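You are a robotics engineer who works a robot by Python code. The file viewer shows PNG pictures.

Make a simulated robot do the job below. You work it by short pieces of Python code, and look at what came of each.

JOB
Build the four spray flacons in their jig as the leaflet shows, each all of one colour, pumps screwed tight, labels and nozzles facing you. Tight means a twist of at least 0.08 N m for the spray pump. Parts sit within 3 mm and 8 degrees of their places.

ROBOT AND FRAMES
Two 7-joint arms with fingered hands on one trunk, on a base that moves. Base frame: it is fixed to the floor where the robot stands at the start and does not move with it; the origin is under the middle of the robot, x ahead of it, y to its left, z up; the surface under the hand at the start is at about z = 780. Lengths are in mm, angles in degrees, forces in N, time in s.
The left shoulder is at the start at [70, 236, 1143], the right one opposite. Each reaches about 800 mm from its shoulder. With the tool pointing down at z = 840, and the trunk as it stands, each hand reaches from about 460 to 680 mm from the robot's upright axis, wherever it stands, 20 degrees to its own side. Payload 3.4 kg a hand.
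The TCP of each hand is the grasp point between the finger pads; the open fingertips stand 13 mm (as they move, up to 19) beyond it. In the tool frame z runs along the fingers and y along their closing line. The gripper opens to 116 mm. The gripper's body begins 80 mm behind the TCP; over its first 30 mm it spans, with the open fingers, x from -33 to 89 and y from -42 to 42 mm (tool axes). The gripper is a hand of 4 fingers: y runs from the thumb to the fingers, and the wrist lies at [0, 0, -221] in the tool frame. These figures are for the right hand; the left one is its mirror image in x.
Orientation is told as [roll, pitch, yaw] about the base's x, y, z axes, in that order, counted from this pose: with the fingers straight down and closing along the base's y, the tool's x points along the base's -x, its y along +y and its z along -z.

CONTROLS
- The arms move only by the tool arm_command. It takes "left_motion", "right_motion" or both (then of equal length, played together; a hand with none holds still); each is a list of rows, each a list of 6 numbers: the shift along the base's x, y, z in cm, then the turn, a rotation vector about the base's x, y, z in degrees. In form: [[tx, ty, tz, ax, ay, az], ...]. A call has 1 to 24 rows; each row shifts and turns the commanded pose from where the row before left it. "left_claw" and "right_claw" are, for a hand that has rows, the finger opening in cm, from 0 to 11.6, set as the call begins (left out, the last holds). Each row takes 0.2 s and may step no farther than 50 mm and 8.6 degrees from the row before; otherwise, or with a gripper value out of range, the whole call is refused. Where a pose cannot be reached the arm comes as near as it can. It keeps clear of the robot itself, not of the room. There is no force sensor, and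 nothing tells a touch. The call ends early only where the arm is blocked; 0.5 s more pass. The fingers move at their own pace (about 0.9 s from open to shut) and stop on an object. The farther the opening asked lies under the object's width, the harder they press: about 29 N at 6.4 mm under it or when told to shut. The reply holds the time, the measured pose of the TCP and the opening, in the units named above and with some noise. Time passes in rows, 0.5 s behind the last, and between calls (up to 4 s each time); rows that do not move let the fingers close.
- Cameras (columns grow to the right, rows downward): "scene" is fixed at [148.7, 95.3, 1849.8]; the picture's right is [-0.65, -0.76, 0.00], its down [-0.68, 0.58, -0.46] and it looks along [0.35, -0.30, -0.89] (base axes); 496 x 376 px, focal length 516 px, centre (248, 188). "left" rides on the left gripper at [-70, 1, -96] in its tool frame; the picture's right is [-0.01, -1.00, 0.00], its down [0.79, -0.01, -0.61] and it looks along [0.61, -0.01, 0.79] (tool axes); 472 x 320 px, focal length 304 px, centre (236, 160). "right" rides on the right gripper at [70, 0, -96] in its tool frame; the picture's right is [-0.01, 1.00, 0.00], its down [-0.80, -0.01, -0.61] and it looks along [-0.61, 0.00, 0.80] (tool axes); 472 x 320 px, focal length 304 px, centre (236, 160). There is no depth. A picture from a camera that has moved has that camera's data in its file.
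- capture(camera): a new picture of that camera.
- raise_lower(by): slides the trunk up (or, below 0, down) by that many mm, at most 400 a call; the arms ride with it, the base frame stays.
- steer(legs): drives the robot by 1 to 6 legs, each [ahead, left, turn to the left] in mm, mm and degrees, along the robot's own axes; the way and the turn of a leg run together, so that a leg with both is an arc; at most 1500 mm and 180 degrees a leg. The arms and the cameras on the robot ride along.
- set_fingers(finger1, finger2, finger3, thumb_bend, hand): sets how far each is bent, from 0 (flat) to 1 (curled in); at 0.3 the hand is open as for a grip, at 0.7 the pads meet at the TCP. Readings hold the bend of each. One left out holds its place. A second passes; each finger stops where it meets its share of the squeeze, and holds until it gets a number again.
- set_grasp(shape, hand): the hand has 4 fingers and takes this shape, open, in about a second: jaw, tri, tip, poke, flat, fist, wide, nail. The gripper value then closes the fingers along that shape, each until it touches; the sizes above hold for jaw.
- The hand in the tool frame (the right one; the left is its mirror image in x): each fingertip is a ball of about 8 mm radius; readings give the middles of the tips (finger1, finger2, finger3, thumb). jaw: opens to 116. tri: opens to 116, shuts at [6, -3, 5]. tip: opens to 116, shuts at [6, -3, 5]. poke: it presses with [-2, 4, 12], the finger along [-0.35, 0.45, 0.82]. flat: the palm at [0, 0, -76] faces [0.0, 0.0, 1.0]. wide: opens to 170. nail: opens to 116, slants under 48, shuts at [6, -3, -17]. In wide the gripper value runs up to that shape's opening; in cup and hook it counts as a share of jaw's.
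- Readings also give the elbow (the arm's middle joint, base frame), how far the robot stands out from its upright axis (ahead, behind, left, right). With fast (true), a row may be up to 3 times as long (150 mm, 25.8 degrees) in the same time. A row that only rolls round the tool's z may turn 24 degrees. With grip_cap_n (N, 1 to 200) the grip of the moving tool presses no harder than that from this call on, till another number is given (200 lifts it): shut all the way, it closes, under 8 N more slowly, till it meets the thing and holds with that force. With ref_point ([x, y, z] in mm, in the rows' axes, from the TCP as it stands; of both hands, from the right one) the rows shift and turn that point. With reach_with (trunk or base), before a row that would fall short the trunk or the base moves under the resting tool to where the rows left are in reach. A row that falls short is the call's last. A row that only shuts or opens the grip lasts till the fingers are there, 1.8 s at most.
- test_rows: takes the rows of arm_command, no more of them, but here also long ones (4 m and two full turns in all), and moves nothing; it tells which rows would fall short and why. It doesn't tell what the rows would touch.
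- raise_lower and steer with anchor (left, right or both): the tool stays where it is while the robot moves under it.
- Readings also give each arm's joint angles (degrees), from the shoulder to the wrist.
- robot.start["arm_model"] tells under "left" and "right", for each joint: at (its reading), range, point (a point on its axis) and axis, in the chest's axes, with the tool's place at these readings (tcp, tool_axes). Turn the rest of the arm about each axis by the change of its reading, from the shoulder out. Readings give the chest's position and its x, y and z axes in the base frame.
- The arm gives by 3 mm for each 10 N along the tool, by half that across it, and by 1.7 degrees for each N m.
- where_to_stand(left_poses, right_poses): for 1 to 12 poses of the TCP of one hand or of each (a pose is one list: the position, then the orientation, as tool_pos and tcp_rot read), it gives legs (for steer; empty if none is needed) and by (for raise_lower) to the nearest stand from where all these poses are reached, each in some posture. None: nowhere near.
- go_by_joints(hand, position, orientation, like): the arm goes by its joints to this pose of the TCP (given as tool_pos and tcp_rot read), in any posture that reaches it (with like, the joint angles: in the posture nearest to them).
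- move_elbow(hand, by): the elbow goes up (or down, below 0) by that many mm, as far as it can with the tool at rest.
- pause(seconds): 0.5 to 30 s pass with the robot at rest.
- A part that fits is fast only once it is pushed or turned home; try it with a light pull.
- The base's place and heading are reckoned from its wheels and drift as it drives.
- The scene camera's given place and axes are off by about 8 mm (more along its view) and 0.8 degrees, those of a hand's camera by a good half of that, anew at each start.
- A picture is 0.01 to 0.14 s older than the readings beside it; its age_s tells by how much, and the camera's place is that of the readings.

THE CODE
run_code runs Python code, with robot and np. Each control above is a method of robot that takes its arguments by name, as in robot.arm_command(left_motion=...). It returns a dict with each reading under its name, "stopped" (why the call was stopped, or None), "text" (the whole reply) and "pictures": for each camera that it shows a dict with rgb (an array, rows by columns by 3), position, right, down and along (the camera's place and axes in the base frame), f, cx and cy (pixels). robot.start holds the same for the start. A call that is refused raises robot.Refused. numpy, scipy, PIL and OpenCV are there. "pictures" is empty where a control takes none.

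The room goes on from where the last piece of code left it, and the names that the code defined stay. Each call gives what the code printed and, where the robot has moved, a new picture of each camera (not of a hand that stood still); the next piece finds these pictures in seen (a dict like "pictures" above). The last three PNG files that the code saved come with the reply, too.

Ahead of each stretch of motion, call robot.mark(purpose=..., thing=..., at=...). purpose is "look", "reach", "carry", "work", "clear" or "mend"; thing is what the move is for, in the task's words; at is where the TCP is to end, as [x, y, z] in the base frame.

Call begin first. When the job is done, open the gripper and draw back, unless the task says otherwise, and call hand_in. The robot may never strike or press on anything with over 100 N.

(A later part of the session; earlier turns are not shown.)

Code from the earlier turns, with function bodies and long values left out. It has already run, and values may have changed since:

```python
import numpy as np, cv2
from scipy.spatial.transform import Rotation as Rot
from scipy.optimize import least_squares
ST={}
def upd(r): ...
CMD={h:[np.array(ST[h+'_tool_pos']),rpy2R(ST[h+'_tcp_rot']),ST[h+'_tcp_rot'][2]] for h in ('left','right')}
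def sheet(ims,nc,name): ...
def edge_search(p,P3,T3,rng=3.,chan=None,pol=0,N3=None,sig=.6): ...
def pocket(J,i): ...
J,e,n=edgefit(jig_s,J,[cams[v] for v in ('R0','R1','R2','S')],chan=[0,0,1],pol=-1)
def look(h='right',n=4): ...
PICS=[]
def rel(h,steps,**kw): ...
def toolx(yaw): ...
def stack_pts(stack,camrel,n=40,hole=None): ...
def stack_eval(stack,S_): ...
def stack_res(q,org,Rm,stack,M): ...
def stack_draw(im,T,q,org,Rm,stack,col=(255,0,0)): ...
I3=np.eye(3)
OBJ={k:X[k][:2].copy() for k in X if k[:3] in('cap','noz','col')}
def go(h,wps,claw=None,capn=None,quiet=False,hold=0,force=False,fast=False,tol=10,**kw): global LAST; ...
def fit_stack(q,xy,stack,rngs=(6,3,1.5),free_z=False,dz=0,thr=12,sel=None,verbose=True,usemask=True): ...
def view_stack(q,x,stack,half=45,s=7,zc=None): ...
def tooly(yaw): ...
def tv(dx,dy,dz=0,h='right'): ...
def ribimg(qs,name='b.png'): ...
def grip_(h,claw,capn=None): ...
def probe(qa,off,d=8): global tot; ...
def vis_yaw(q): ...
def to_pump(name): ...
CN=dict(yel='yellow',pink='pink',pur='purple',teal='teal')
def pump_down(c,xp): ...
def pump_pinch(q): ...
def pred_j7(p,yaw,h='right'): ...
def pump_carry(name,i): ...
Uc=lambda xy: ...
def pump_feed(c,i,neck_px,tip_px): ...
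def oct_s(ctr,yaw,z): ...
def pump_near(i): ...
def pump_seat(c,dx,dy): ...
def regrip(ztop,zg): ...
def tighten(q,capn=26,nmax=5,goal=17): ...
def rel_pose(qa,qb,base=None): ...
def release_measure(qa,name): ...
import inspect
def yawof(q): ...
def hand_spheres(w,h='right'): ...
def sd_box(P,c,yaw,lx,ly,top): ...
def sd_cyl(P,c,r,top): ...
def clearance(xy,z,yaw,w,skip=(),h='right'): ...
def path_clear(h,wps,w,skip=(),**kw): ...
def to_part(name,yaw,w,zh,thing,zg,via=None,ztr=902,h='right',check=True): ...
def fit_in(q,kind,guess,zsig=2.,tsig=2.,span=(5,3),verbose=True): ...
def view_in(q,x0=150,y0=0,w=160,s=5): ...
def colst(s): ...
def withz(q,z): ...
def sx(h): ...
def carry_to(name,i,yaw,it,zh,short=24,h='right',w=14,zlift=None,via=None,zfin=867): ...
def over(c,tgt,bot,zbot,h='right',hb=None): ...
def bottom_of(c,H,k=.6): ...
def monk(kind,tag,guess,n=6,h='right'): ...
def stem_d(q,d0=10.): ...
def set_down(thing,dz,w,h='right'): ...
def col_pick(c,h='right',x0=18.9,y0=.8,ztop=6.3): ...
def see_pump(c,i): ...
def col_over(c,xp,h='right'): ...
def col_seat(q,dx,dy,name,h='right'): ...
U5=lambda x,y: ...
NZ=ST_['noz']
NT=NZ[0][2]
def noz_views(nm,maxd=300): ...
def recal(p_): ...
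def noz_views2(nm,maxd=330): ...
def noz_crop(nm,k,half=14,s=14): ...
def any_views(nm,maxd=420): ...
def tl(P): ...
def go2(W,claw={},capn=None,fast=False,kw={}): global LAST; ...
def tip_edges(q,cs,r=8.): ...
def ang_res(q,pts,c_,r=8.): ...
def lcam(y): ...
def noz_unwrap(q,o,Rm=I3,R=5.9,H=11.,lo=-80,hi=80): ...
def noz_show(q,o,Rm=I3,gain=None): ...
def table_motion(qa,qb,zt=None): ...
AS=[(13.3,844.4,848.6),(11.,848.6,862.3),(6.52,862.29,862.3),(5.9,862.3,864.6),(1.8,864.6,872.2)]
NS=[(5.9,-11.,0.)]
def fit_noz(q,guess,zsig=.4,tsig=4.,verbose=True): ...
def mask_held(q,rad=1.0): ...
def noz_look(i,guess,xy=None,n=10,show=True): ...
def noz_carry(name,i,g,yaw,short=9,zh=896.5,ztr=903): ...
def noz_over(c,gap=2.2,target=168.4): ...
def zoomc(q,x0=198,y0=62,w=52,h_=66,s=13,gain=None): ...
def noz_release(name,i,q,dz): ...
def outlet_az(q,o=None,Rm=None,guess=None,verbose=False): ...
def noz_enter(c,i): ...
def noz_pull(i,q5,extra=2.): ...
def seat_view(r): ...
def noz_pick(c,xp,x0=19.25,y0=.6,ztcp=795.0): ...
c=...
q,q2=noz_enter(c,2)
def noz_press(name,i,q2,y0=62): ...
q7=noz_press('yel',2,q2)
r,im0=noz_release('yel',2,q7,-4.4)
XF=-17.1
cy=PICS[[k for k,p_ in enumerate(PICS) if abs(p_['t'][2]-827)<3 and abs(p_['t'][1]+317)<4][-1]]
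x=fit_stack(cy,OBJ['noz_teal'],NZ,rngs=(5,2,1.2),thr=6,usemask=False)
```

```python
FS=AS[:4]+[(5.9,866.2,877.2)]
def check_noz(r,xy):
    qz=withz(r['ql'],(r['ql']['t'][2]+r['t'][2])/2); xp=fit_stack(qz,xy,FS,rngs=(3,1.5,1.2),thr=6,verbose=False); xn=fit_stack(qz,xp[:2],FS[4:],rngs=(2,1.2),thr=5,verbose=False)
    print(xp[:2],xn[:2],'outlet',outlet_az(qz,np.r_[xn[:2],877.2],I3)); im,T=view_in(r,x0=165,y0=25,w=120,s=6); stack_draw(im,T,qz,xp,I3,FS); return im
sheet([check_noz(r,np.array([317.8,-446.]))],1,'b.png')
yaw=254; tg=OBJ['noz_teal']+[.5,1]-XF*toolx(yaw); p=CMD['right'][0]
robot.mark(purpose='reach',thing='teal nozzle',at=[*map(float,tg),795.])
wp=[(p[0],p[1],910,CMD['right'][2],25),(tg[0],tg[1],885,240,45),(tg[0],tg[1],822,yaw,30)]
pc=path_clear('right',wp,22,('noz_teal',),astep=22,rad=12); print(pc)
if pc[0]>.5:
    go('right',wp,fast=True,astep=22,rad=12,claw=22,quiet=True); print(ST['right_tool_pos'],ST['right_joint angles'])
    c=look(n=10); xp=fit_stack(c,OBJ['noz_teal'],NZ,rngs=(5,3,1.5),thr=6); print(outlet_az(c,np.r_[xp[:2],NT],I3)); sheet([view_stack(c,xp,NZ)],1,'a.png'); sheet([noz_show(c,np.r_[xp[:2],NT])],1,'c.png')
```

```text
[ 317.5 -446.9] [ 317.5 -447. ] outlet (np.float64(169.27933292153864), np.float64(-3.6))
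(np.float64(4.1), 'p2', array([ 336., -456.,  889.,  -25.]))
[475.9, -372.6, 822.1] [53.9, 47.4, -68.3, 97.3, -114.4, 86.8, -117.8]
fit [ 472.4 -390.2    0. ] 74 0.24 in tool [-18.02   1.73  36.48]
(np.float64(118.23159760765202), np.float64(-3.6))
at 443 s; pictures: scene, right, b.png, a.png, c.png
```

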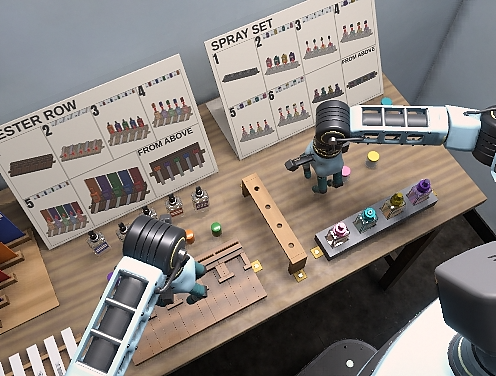

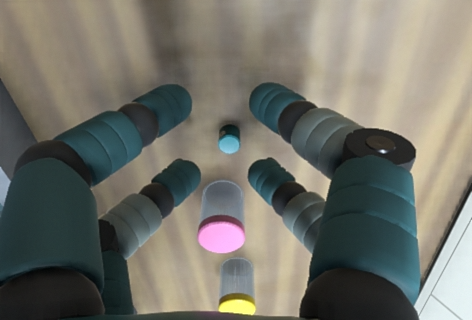

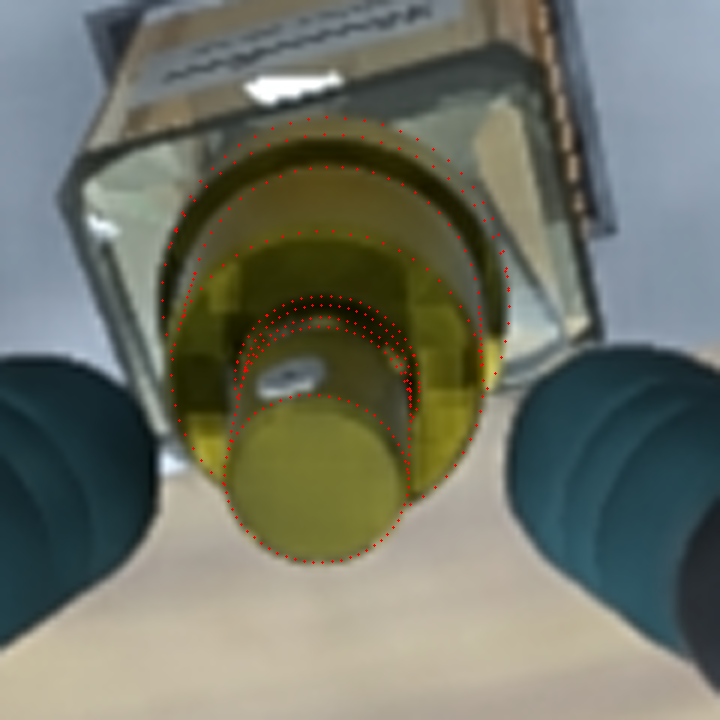

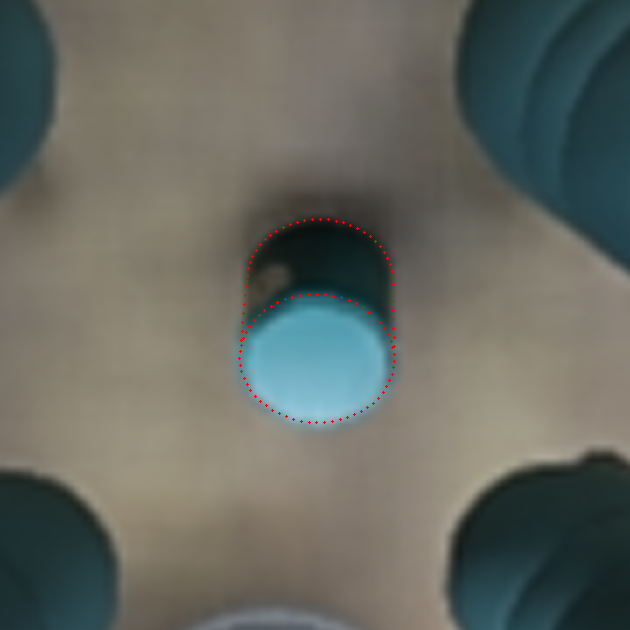

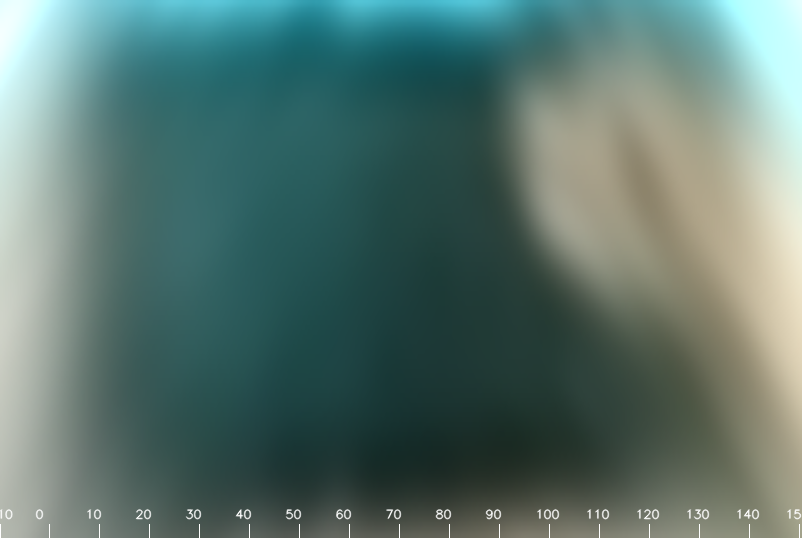

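```python
zt=(c['t'][2]+ST['right_tool_pos'][2]+CMD['right'][0][2])/3; cz=withz(c,zt); x=fit_stack(cz,xp[:2],NZ,rngs=(2,1.2),thr=5)
yaw=258; d=x[:2]-(XF-.5)*toolx(yaw)-.4*tooly(yaw)-cz['t'][:2]; p=CMD['right'][0]; dz=795-zt
go('right',[(p[0]+d[0],p[1]+d[1],p[2]-6,yaw,10),(p[0]+d[0],p[1]+d[1],p[2]+dz+6,yaw,12),(p[0]+d[0],p[1]+d[1],p[2]+dz,yaw,6)],rad=3,quiet=True,claw=17,ease=False)
def far_look():
    q=look(n=12); zt=(q['t'][2]+ST['right_tool_pos'][2]+2*CMD['right'][0][2])/4; it=fit_in(q,'noz',[XF,.4,zt-NT-1.1],zsig=.15,tsig=.3,span=(4,3)); print('z',ST['right_tool_pos'][2],q['t'][2],CMD['right'][0][2],ST['right_fingertips'])
    im,T=view_in(q,x0=180,y0=125,w=90,s=10)
    return q,im
q,im=far_look(); sheet([im],1,'a.png')
```

```text
fit [ 472.36 -390.27    0.  ] 74 0.19 in tool [-18.1    1.71  36.61]
in tool [-16.87  -0.96   8.52] lean [-0.  -0.2] world [ 471.5 -390.2  787.1] 74 0.13
z 794.3 795.6147012842135 795.0149810175817 [[19.7, 16.5, 4.9], [-18.4, 16.0, 4.8], [-20.4, -17.3, 4.9], [18.9, -16.2, 4.9]]
at 444 s; pictures: scene, right, a.png
```

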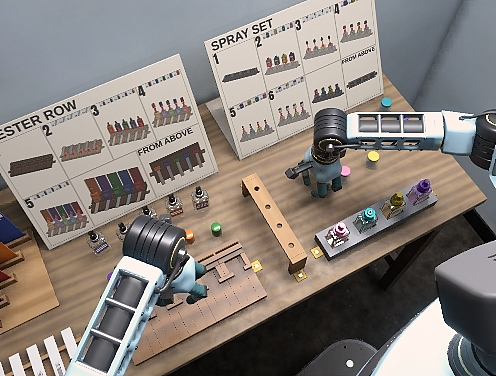

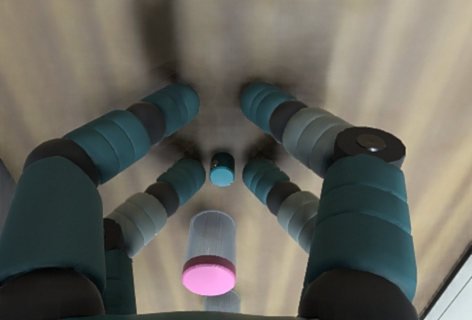

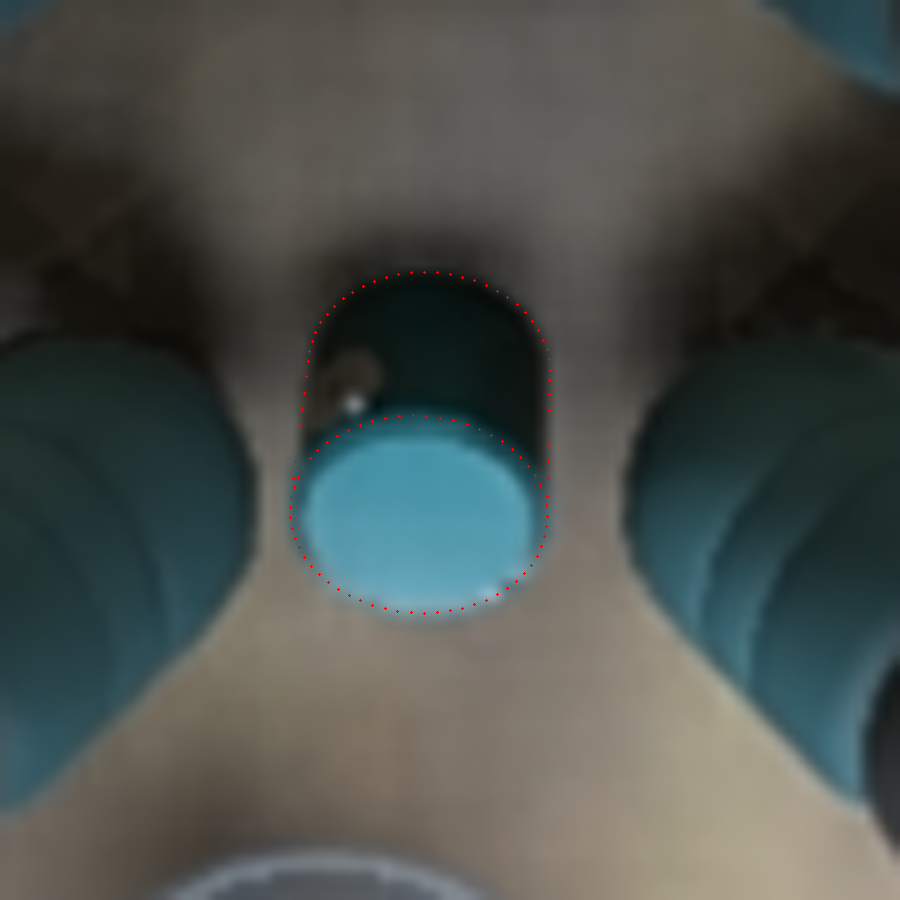

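```python
rel('right',[(tv(.1,-1.1,0),0,5)],quiet=True)
q,im0=far_look()
if abs(q['it'][0]-XF)<.9:
    grip_('right',0,7); upd(robot.arm_command(right_motion=[[0.]*6])); print(ST['right_fingertips'])
    g=look(n=20); fit_noz(g,[q['it'][0],.2,8.5]); print(outlet_az(g,guess=116)); sheet([im0,view_in(g,x0=180,y0=125,w=90,s=10)[0]],2,'a.png'); sheet([noz_show(g,*g['F'][:2])],1,'c.png')
```

```text
in tool [-17.31   0.51   8.55] lean [-0.  -0.2] world [ 471.1 -389.5  786.9] 73 0.13
z 794.6 795.4093617097299 795.0149810175817 [[19.7, 16.5, 4.9], [-18.7, 16.5, 4.5], [-20.4, -17.3, 4.9], [18.9, -16.2, 4.9]]
[[18.6, 5.1, 4.4], [-19.1, 10.2, 4.3], [-18.9, -12.0, 5.0], [19.1, -6.9, 3.6]]
noz top [-18.22  -0.57   8.52] bottom [-16.87  -0.59  19.44] lean [-7.   0.1] 59 0.1
(np.float64(123.5662655237071), np.float64(-4.5))
at 446 s; pictures: scene, right, a.png, c.png
```

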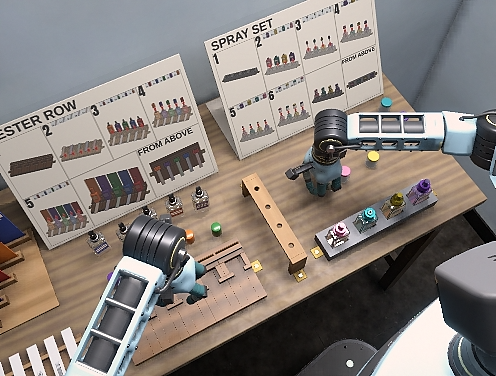

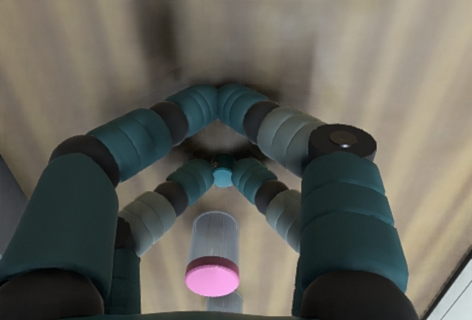

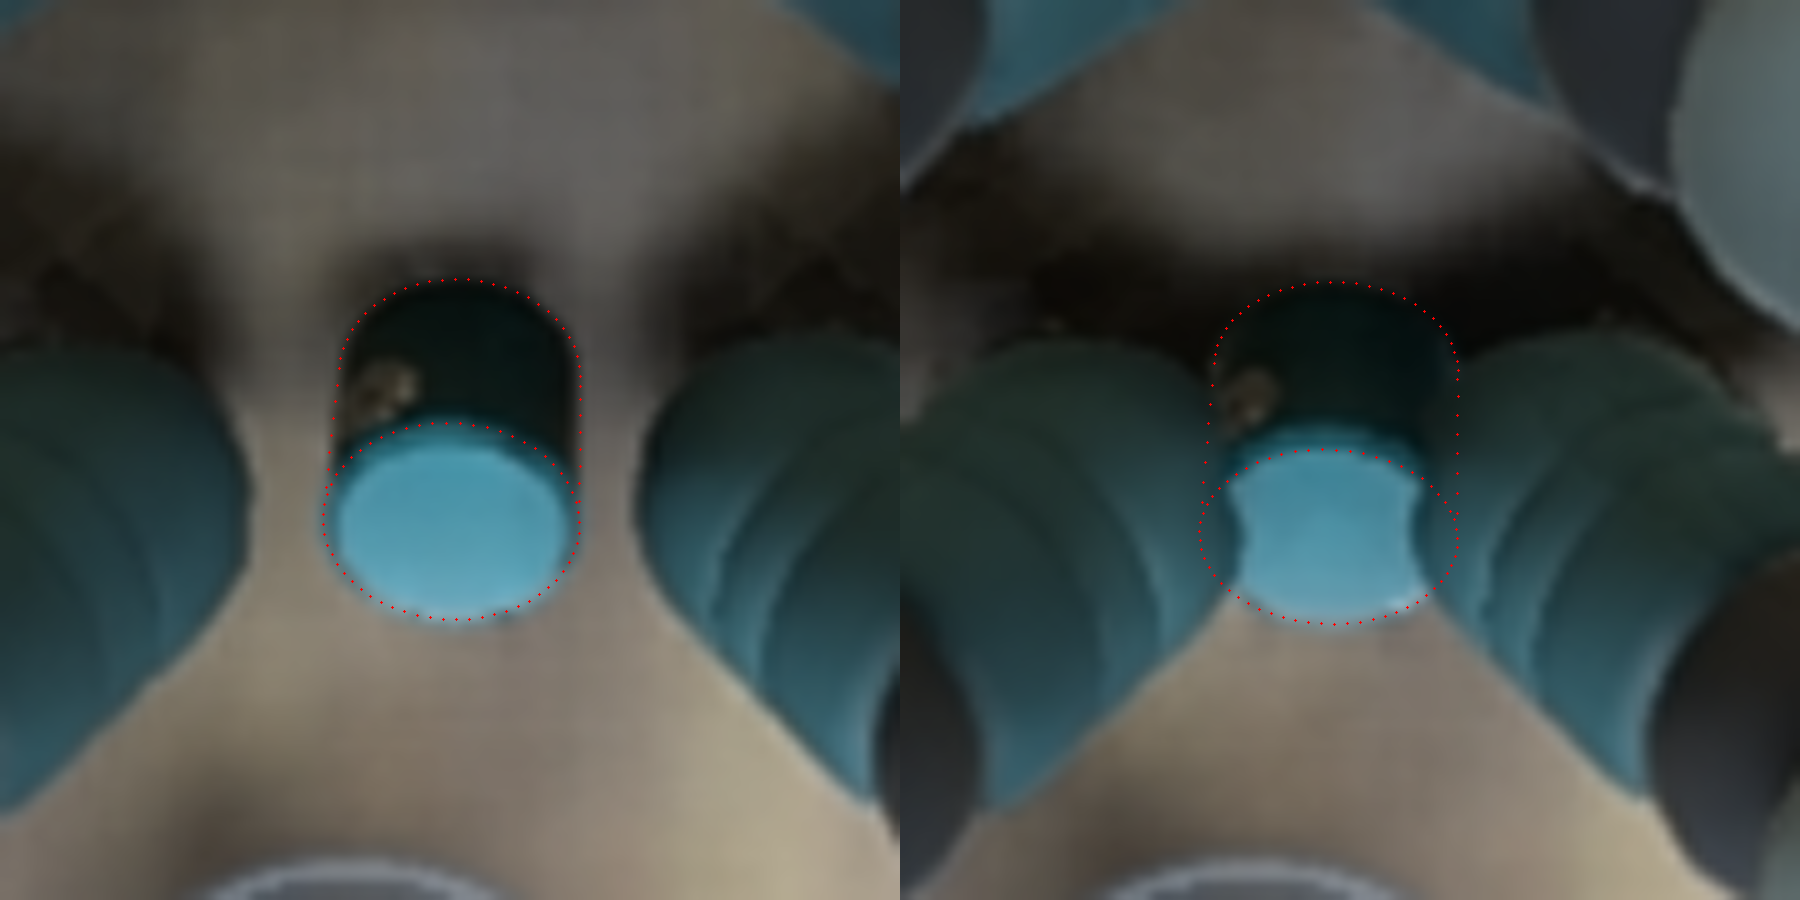

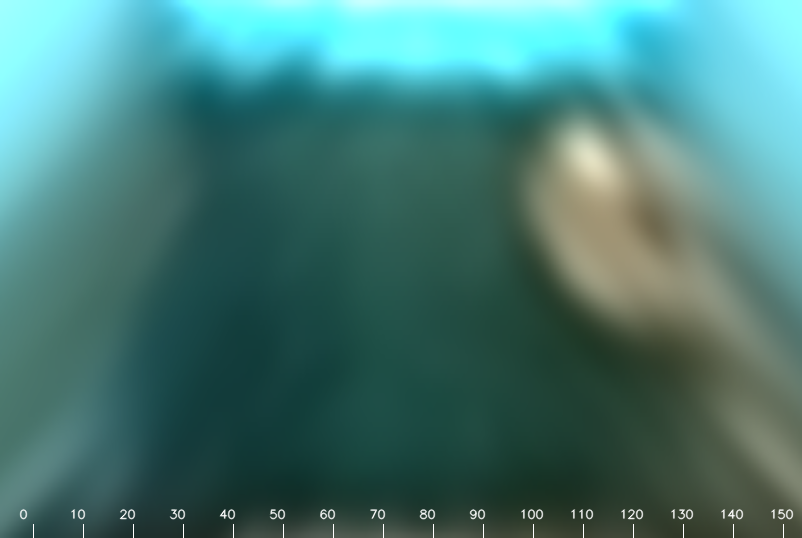

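```python
def fit_noz(q,guess,zsig=.4,tsig=3.,verbose=True):
    y=np.r_[q['t']+q['Rt']@np.array(guess,float),0,0]; z0=y[2]; Rm=lambda y:Rot.from_rotvec(np.radians([y[3],y[4],0])).as_matrix()
    ax=np.arctan2(q['Rt'][1,0],q['Rt'][0,0])
    for rng,front,ts in ((3,0,.1),(1.5,0,.1),(1.,1,tsig),(.9,1,tsig)):
        S_=stack_pts(NS,Rm(y).T@(q['position']-y[:3]),n=72); a=np.abs((np.degrees(S_[:,2]-ax)+180)%360-180)
        S_=S_[(S_[:,3]==0)&(((S_[:,1]==0)&(a<60))|((S_[:,1]==1)&(((a<40)&(front>0))|(a>130))))]
        P,T,N=stack_eval(NS,S_); uv,n,st=edge_search(q,y[:3]+P@Rm(y).T,T@Rm(y).T,rng,sig=.5); ok=st>3; M=(S_[ok],uv[ok],n[ok])
        s=least_squares(lambda y:np.r_[stack_res(q,y[:3],Rm(y),NS,M)/.4,np.full(16,(y[2]-z0)/zsig*.75),np.tile(y[3:],9)/ts],y,loss='cauchy'); y=s.x
    q['F']=(y[:3],Rm(y),NS); q['it']=q['Rt'].T@(y[:3]-q['t']); q['bot']=q['Rt'].T@(y[:3]-11*Rm(y)[:,2]-q['t'])
    if verbose: print('noz top',np.array2string(q['it'],precision=2),'bottom',np.array2string(q['bot'],precision=2),'lean',np.degrees((q['Rt'].T@Rm(y)[:,2])[:2]).round(1),ok.sum(),np.median(np.abs(s.fun)*.4).round(2))
    return q['it']
fit_noz(g,[-17.5,-.5,8.5]); print(outlet_az(g,guess=120),outlet_az(q,guess=116))
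sheet([noz_show(z_,*z_['F'][:2]) for z_ in (q,g)],2,'c.png')
exec(inspect.getsource(noz_look).replace('y0=15,','y0=90,'))
c=noz_carry('noz_teal',1,g,307,short=8,ztr=905)
```

```text
noz top [-17.49  -0.48   8.48] bottom [-17.42  -0.55  19.48] lean [-0.3  0.4] 59 0.06
(np.float64(124.3668975918248), np.float64(-3.8000000000000003)) (np.float64(115.79500621075039), np.float64(-3.5))
clear (np.float64(7.1), 'p1', array([ 326., -368.,  896.,  307.]))
[322.4, -367.1, 896.4] [ 325.8 -368.2  896.5] [54.0, 69.4, -67.9, 138.6, -107.0, 90.9, -150.0] [[18.6, 5.1, 4.4], [-19.6, 9.8, 4.8], [-18.9, -12.0, 5.0], [18.7, -6.1, 2.4]]
noz top [-17.6   -0.76   8.5 ] bottom [-17.71  -0.81  19.5 ] lean [0.6 0.3] 60 0.06
cmd z 896.5 loc 897.6 stem [-11.95   0.72  24.8 ] [ 331.3 -375.7] outlet 175.6 (width -4) hand yaw 307.0 fix 0.0 j7 -150.0
at 448 s; pictures: scene, right, c.png, a.png, b.png
```

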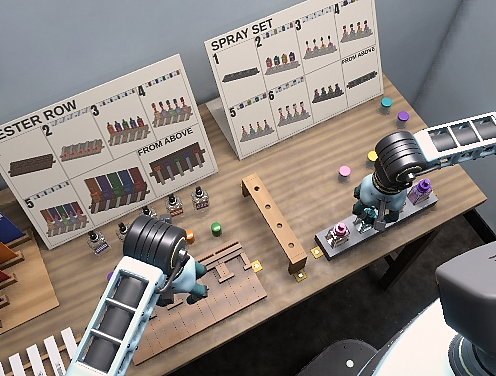

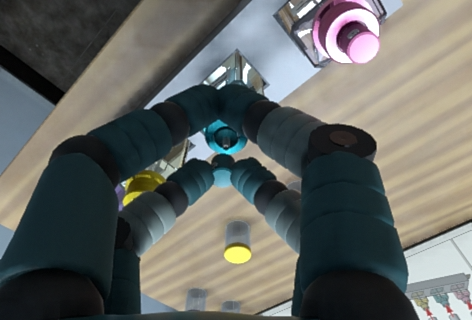

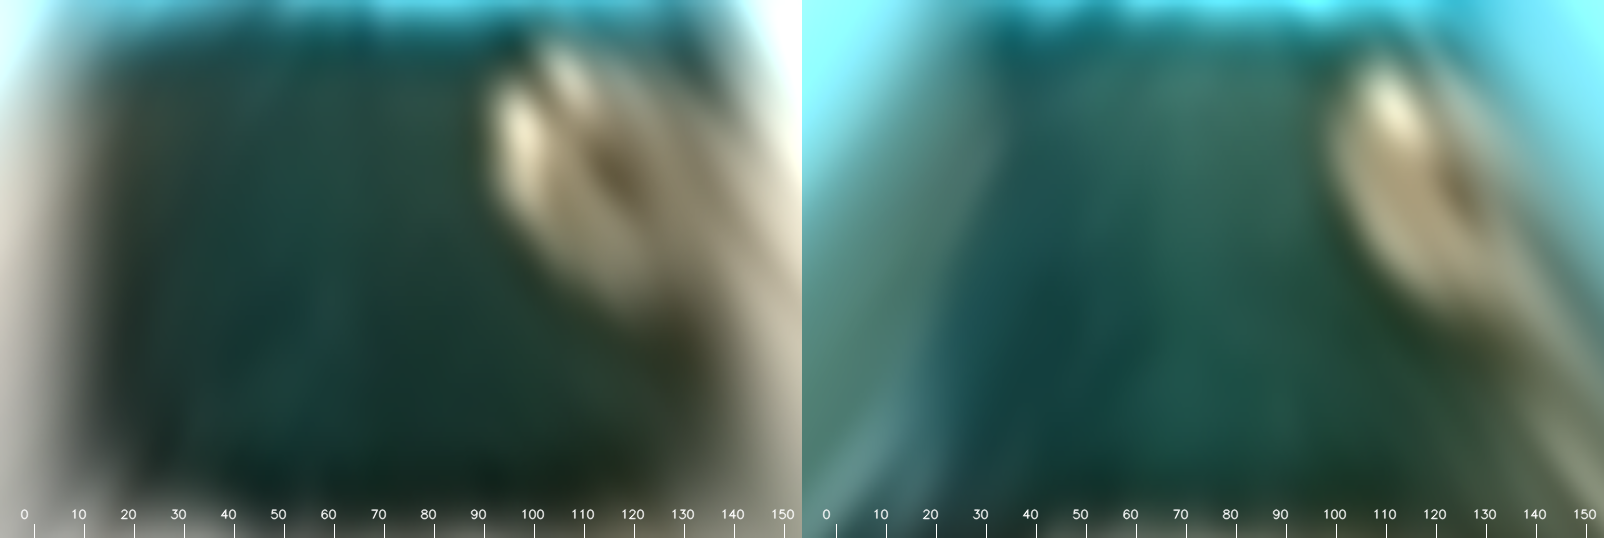

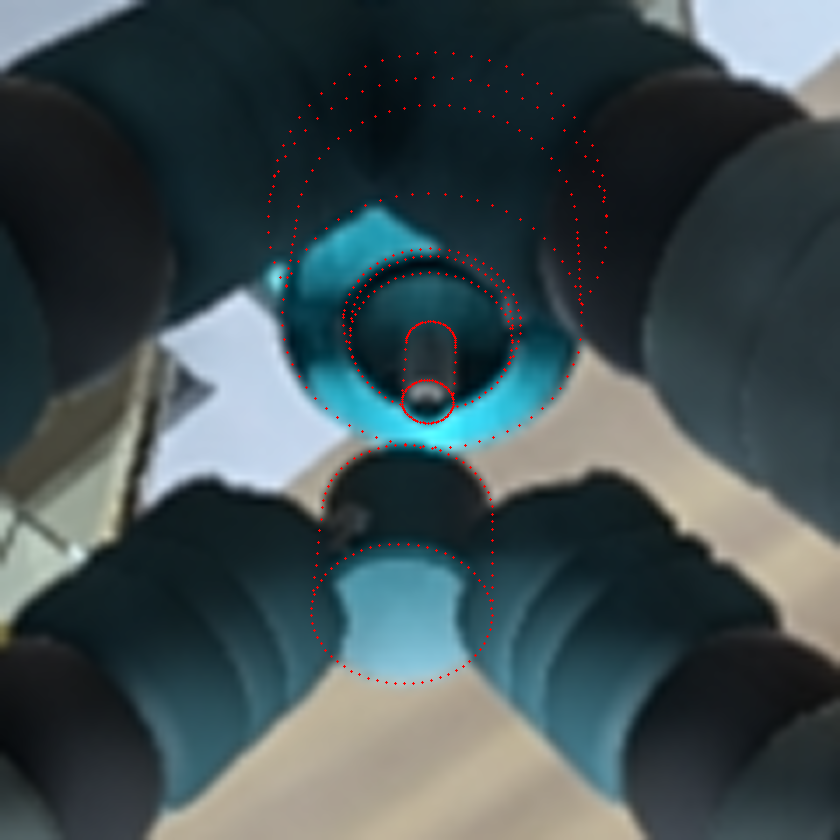

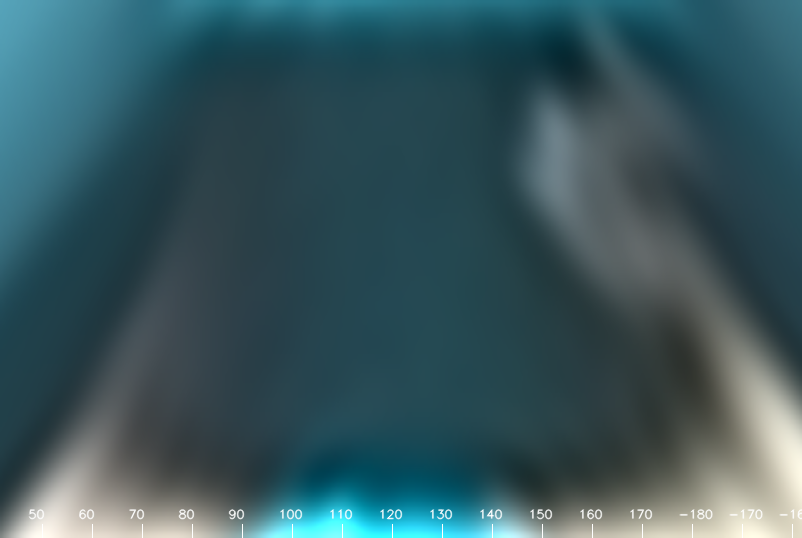

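```python
src=inspect.getsource(noz_over).replace('def noz_over(c,gap=2.2,target=168.4):','def noz_over(c,gap=2.2,target=168.4,turn=None):').replace("dy=0 if abs(dy)<1 else dy;","dy=(0 if abs(dy)<1 else dy) if turn is None else turn;"); exec(src)
noz_over(c,gap=2.6,turn=-2.); q=noz_look(1,c['it'],c['xp'][:2],n=16); print(np.array2string(rel_pose(c,q,c['ql'])[0],precision=2))
```

```text
move [5.8 1.5 5.3] turn -2.0
noz top [-17.5   -0.8    8.54] bottom [-17.29  -0.83  19.54] lean [-1.1  0.2] 58 0.1
cmd z 893.8 loc 894.4 stem [-18.52  -1.1   21.95] [ 332.4 -377. ] outlet 171.9 (width -3) hand yaw 305.0 fix 0.0 j7 -147.2
[4.76 2.4  2.81]
at 449 s; pictures: scene, right, a.png, b.png
```

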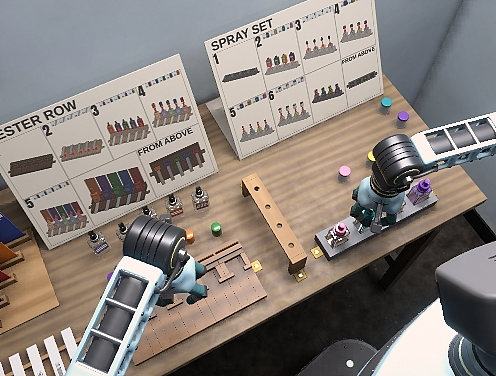

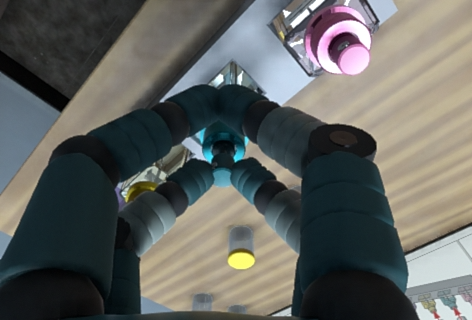

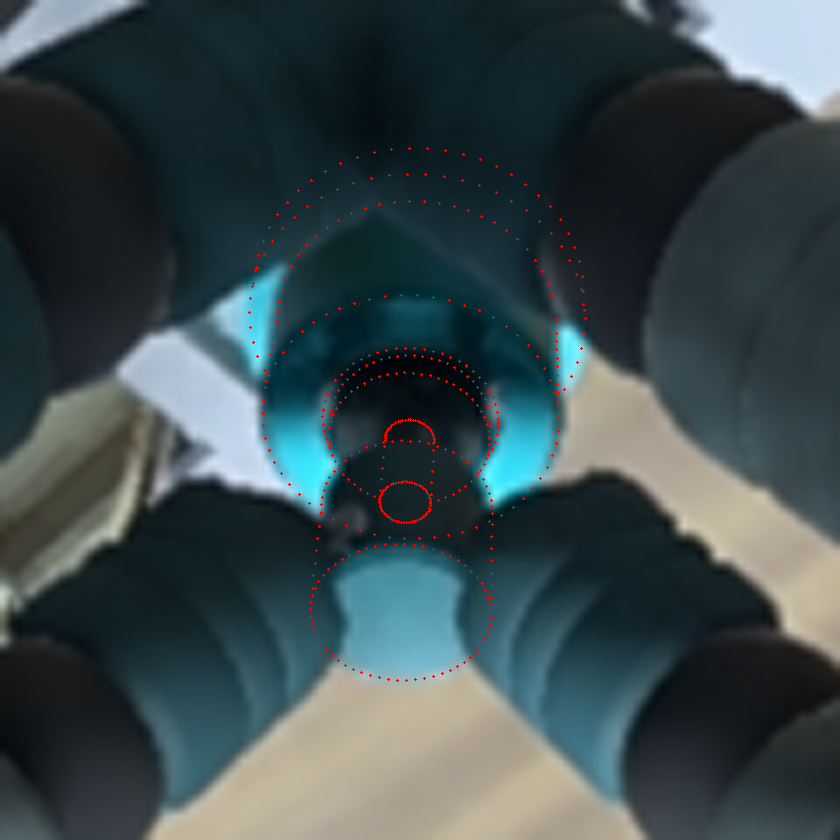

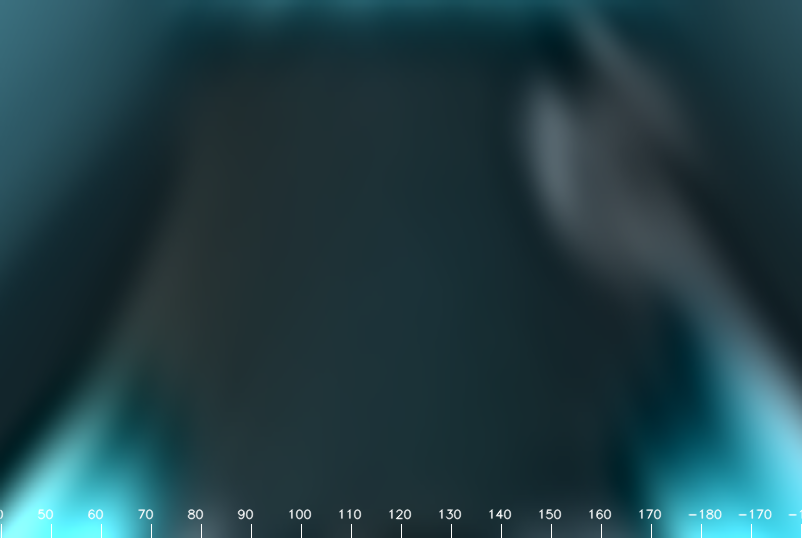

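```python
rel('right',[(tv(-.8,-.3,-.8),0,2),(tv(0,0,-4.8),0,2.5)],rad=.3,ease=False,quiet=True)
q2=noz_look(1,q['it']-[0,0,.8],q['xp'][:2],n=16,show=False); print('sank',np.array2string(rel_pose(q,q2,q['ql'])[0],precision=2))
sheet([zoomc(z_,s=12,y0=128,x0=196,gain=2.2) for z_ in (c,q,q2)],3,'c.png')
```

```text
noz top [-16.91  -0.99   7.7 ] bottom [-16.89  -0.92  18.7 ] lean [-0.1 -0.4] 42 0.05
cmd z 888.2 loc 890.8 stem [-17.24  -0.91  18.05] [ 331.9 -374.4] outlet 175.0 (width -2) hand yaw 305.0 fix 0.0 j7 -147.3
sank [-0.36 -0.61  3.4 ]
at 450 s; pictures: scene, right, c.png
```

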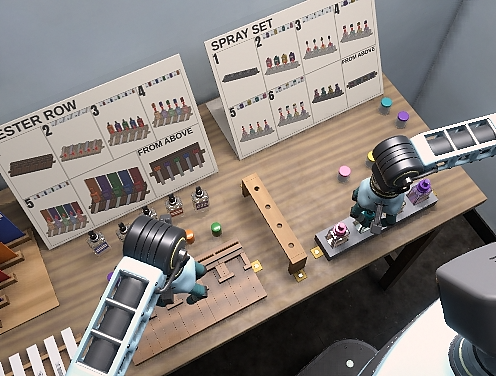

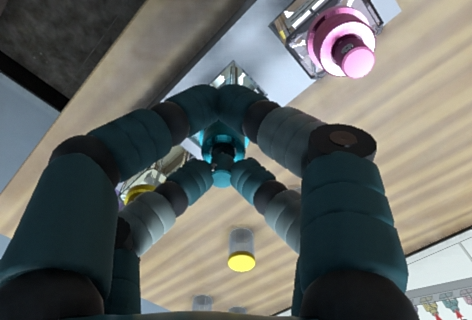

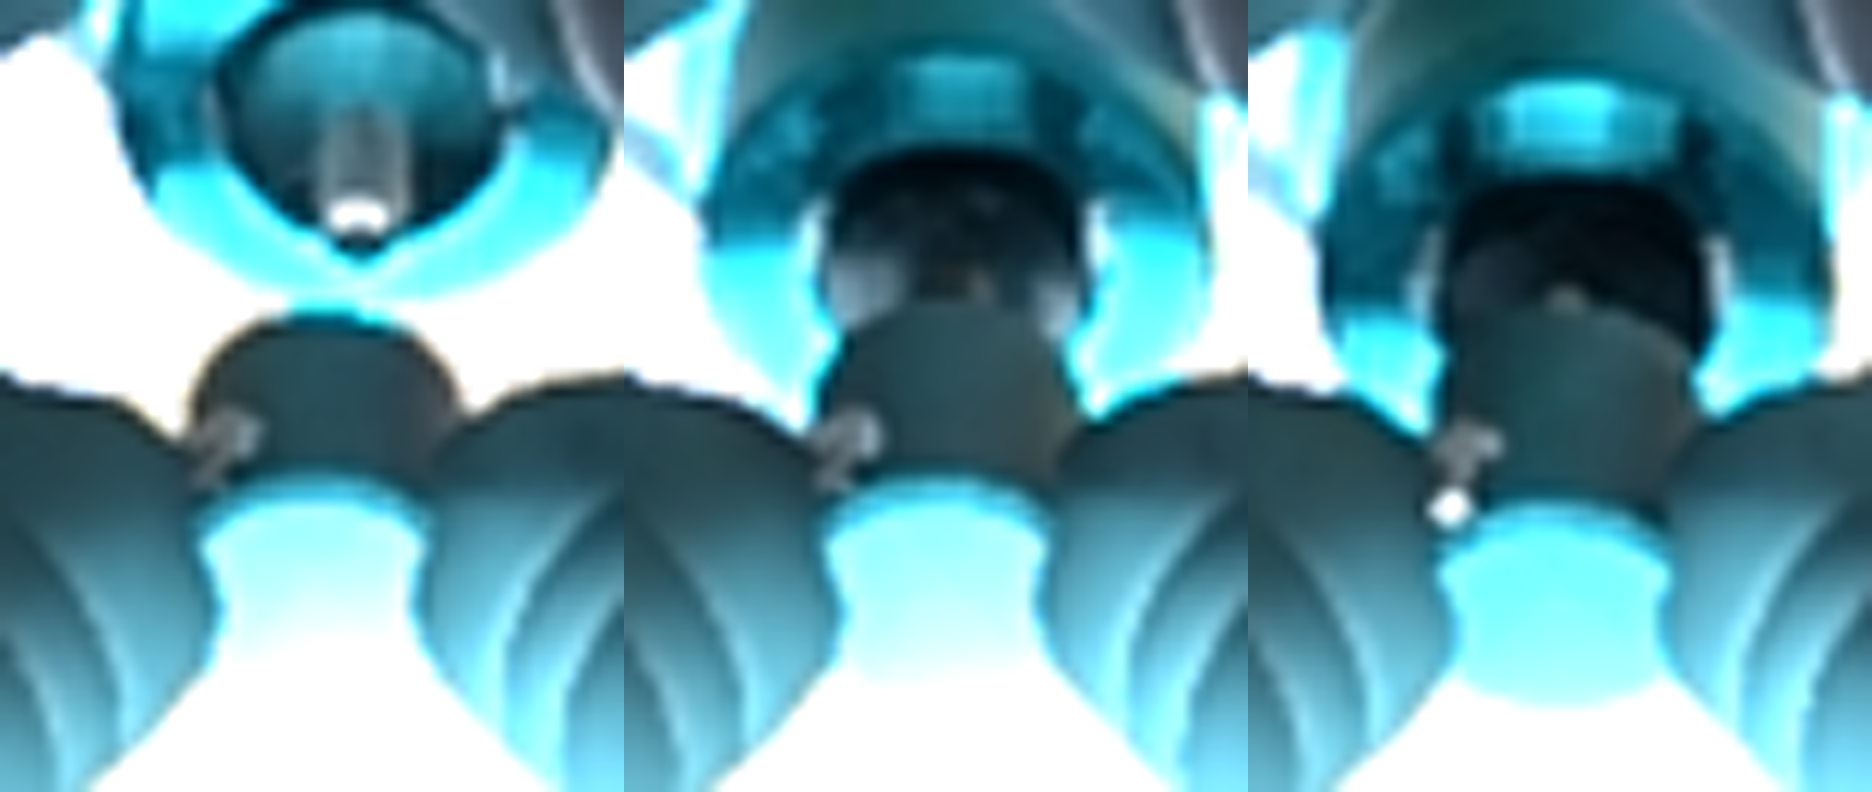

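```python
rel('right',[(tv(.8,0,-.4),0,1.5),(tv(0,0,-2.0),0,2)],ease=False,quiet=True,rad=.1)
q4=noz_look(1,[-17.6,-.9,7.2],q['xp'][:2],n=16,show=False); print('sank',np.array2string(rel_pose(q2,q4,q2['ql'])[0],precision=2))
sheet([zoomc(z_,s=12,y0=128,x0=196,gain=1.7) for z_ in (q,q2,q4)],3,'c.png')
```

```text
noz top [-17.25  -1.01   7.16] bottom [-16.96  -1.03  18.16] lean [-1.5  0.1] 58 0.04
cmd z 885.8 loc 890.2 stem [-17.77  -1.07  16.68] [ 331.3 -376. ] outlet 173.7 (width -4) hand yaw 305.0 fix 0.0 j7 -147.1
sank [ 0.39 -0.17  0.72]
at 451 s; pictures: scene, c.png
```

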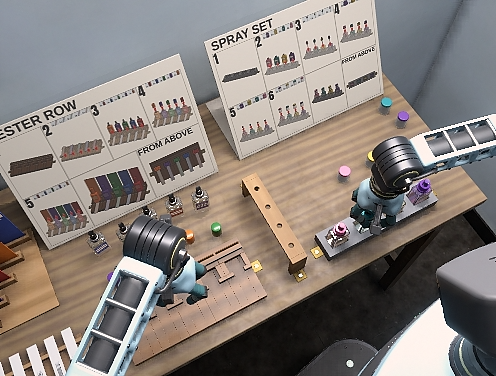

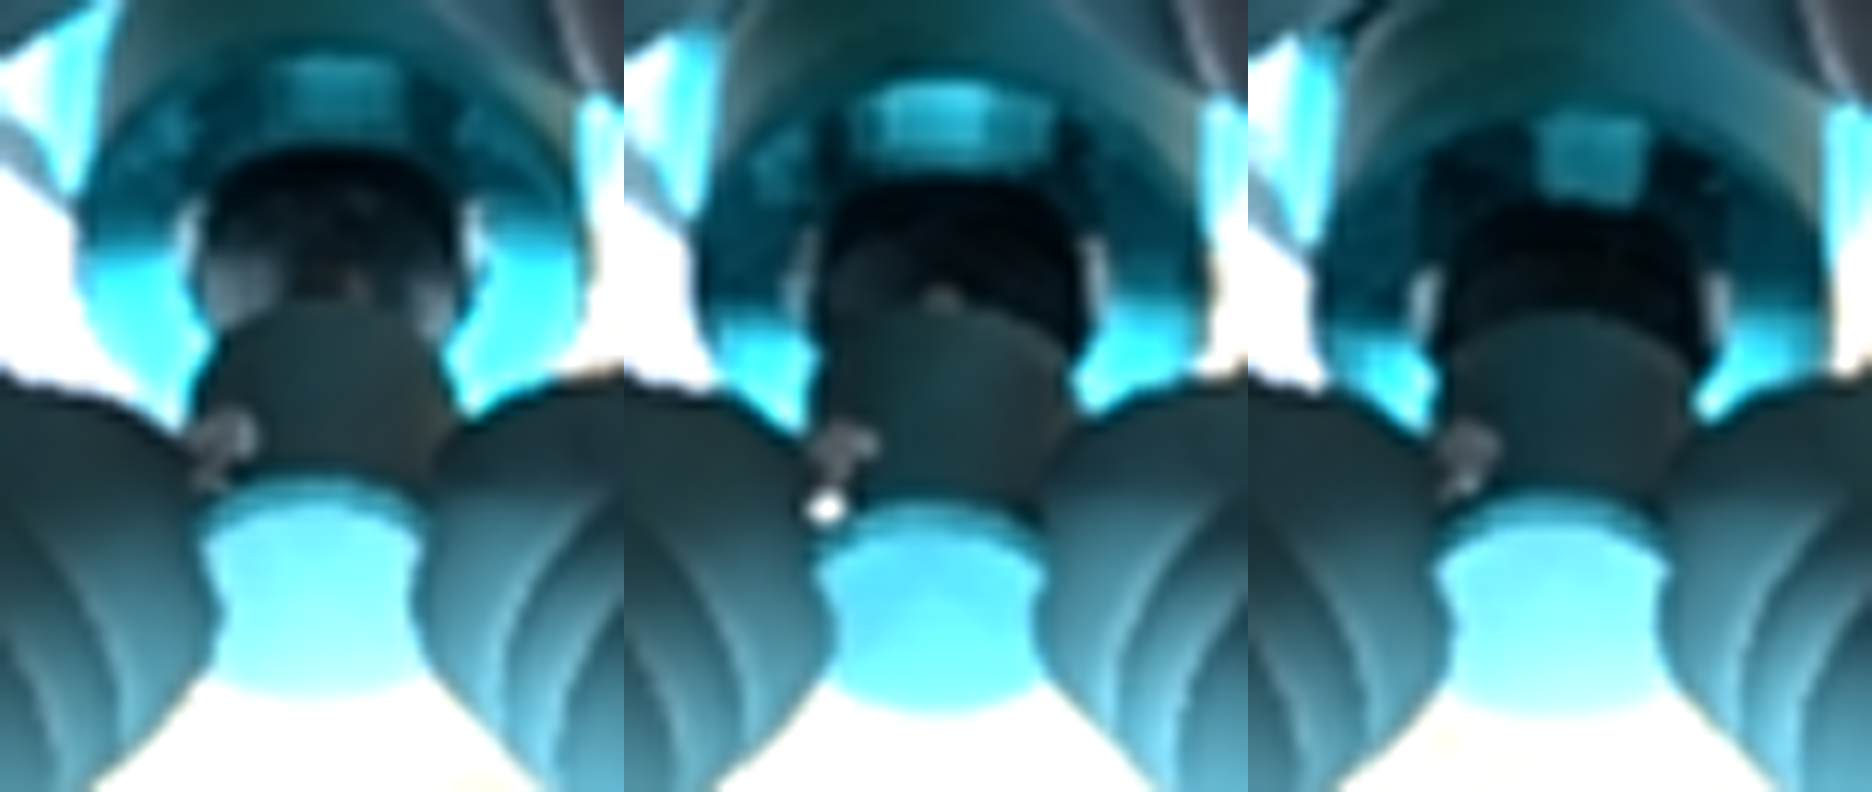

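```python
robot.mark(purpose='work',thing='teal nozzle',at=[float(v) for v in CMD['right'][0]+[0,0,-8]])
rel('right',[(tv(0,0,-3),0,2)],ease=False,quiet=True,claw=0,capn=11)
q5=noz_look(1,[-17.6,-.9,7.0],q['xp'][:2],n=16,show=False); s=rel_pose(q4,q5,q4['ql'])[0]; print('sank',np.array2string(s,precision=2)); L=[q4,q5]
if s[2]>1.8:
    rel('right',[(tv(0,0,877.8-CMD['right'][0][2]),0,2.5)],ease=False,quiet=True,claw=0,capn=13)
    q6=noz_look(1,[-17.6,-.9,5.8],q['xp'][:2],n=16,show=False); print('sank',np.array2string(rel_pose(q5,q6,q5['ql'])[0],precision=2)); L.append(q6)
sheet([zoomc(z_,s=12,y0=128,x0=196,gain=1.7) for z_ in L],3,'c.png')
```

```text
noz top [-17.21  -1.06   7.  ] bottom [-17.06  -1.17  17.99] lean [-0.8  0.6] 59 0.03
cmd z 882.8 loc 886.7 stem [-18.03  -1.2   13.5 ] [ 331.4 -376.9] outlet 147.2 (width -2) hand yaw 305.0 fix 0.0 j7 -147.1
sank [-0.27 -0.28  3.56]
noz top [-18.46  -1.23   5.87] bottom [-17.73  -1.05  16.85] lean [-3.8 -0.9] 59 0.15
cmd z 877.8 loc 884.3 stem [-18.14  -1.19  10.55] [ 331.4 -376.5] outlet 166.9 (width -3) hand yaw 305.0 fix 0.0 j7 -147.0
sank [0.31 0.21 1.57]
at 453 s; pictures: scene, right, c.png
```

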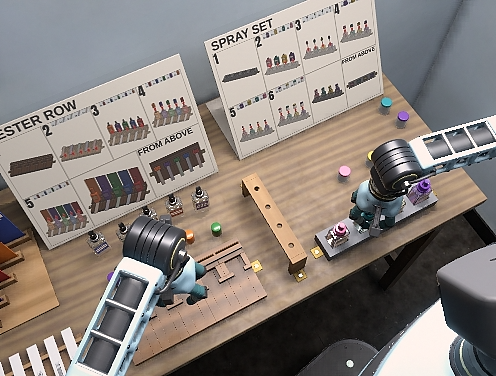

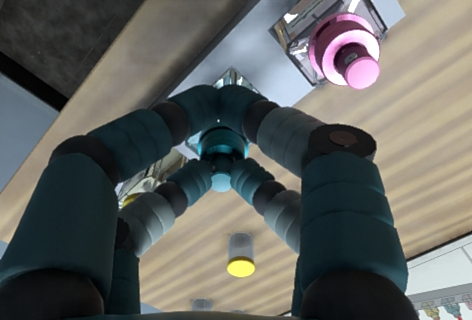

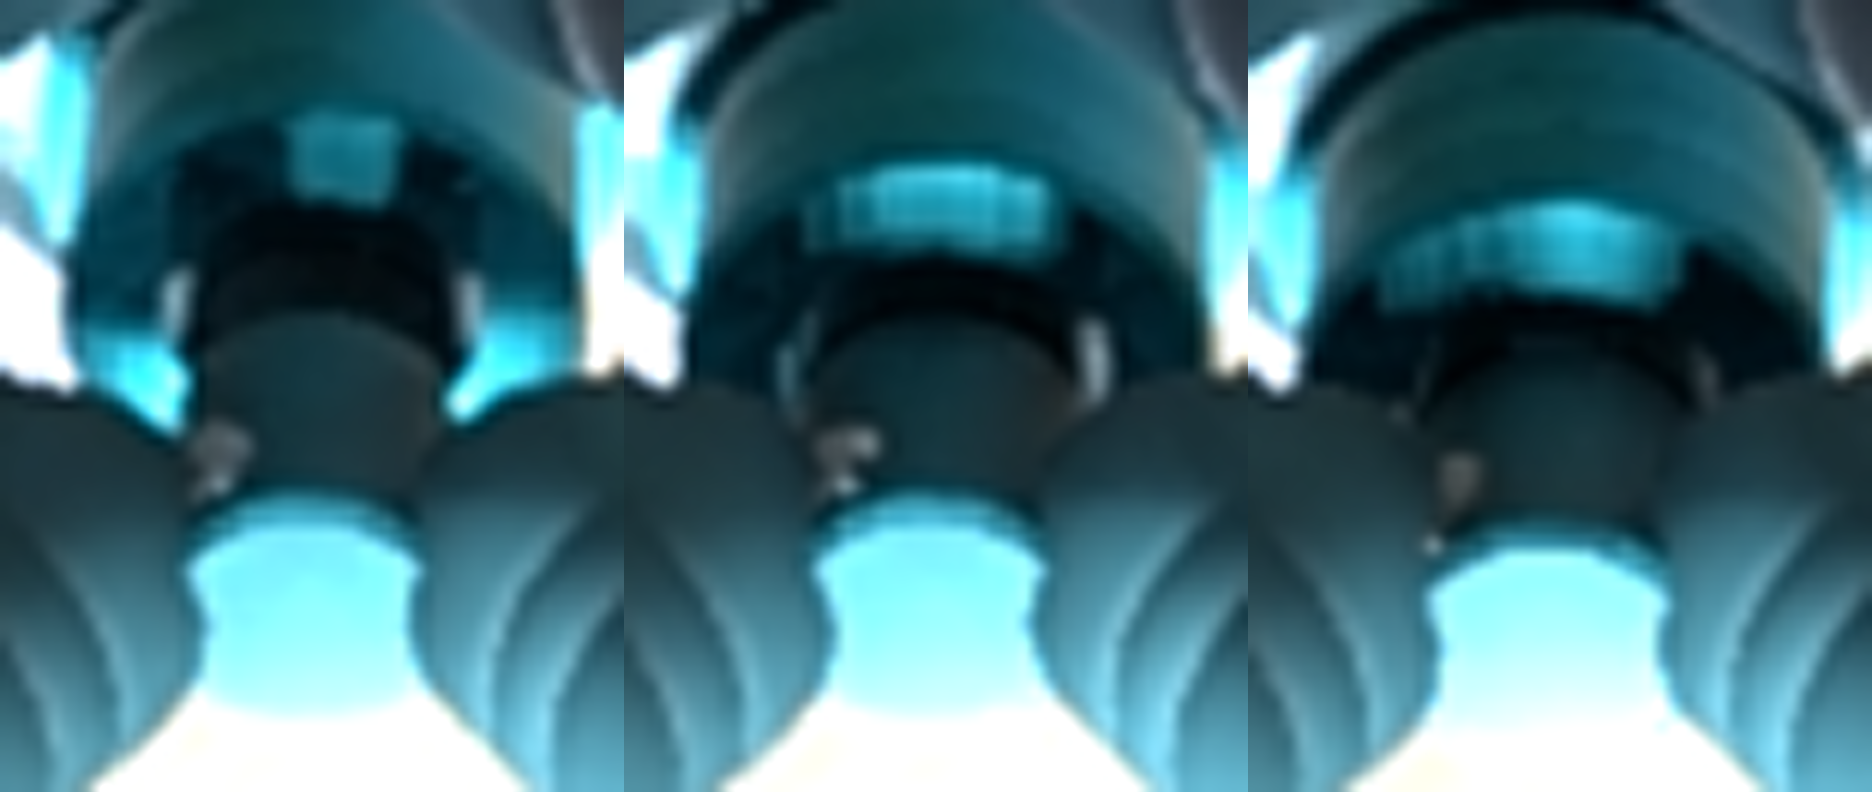

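```python
rel('right',[(tv(0,0,-2.2),0,2.5)],ease=False,quiet=True,claw=0,capn=15)
q6b=noz_look(1,[-18,-1,5.2],q['xp'][:2],n=16,show=False); print('sank',np.array2string(rel_pose(q6,q6b,q6['ql'])[0],precision=2))
rel('right',[(tv(0,0,888.3-CMD['right'][0][2]),0,4)],ease=False,quiet=True,claw=0,capn=9)
q7=noz_look(1,[-17.8,-1,7.2],q['xp'][:2],n=16,show=False); print('rose',np.array2string(rel_pose(q6b,q7,q6b['ql'])[0],precision=2))
sheet([zoomc(z_,s=12,y0=128,x0=196,gain=1.7) for z_ in (q6,q6b,q7)],3,'c.png')
```

```text
noz top [-19.57  -1.56   5.14] bottom [-19.77  -1.57  16.14] lean [1.  0.1] 56 0.15
cmd z 875.6 loc 882.0 stem [-18.76  -1.62   8.32] [ 331.2 -376.6] outlet 63.8 (width -4) hand yaw 305.0 fix 0.0 j7 -147.1
sank [0.45 0.11 1.79]
noz top [-18.02  -1.01   7.2 ] bottom [-17.91  -1.02  18.2 ] lean [-0.6  0.1] 55 0.07
cmd z 888.3 loc 889.1 stem [-20.97  -1.9   16.28] [ 333.  -378.6] outlet 173.7 (width -5) hand yaw 305.0 fix 0.0 j7 -147.1
rose [-0.46  0.82 -6.67]
at 455 s; pictures: scene, right, c.png
```

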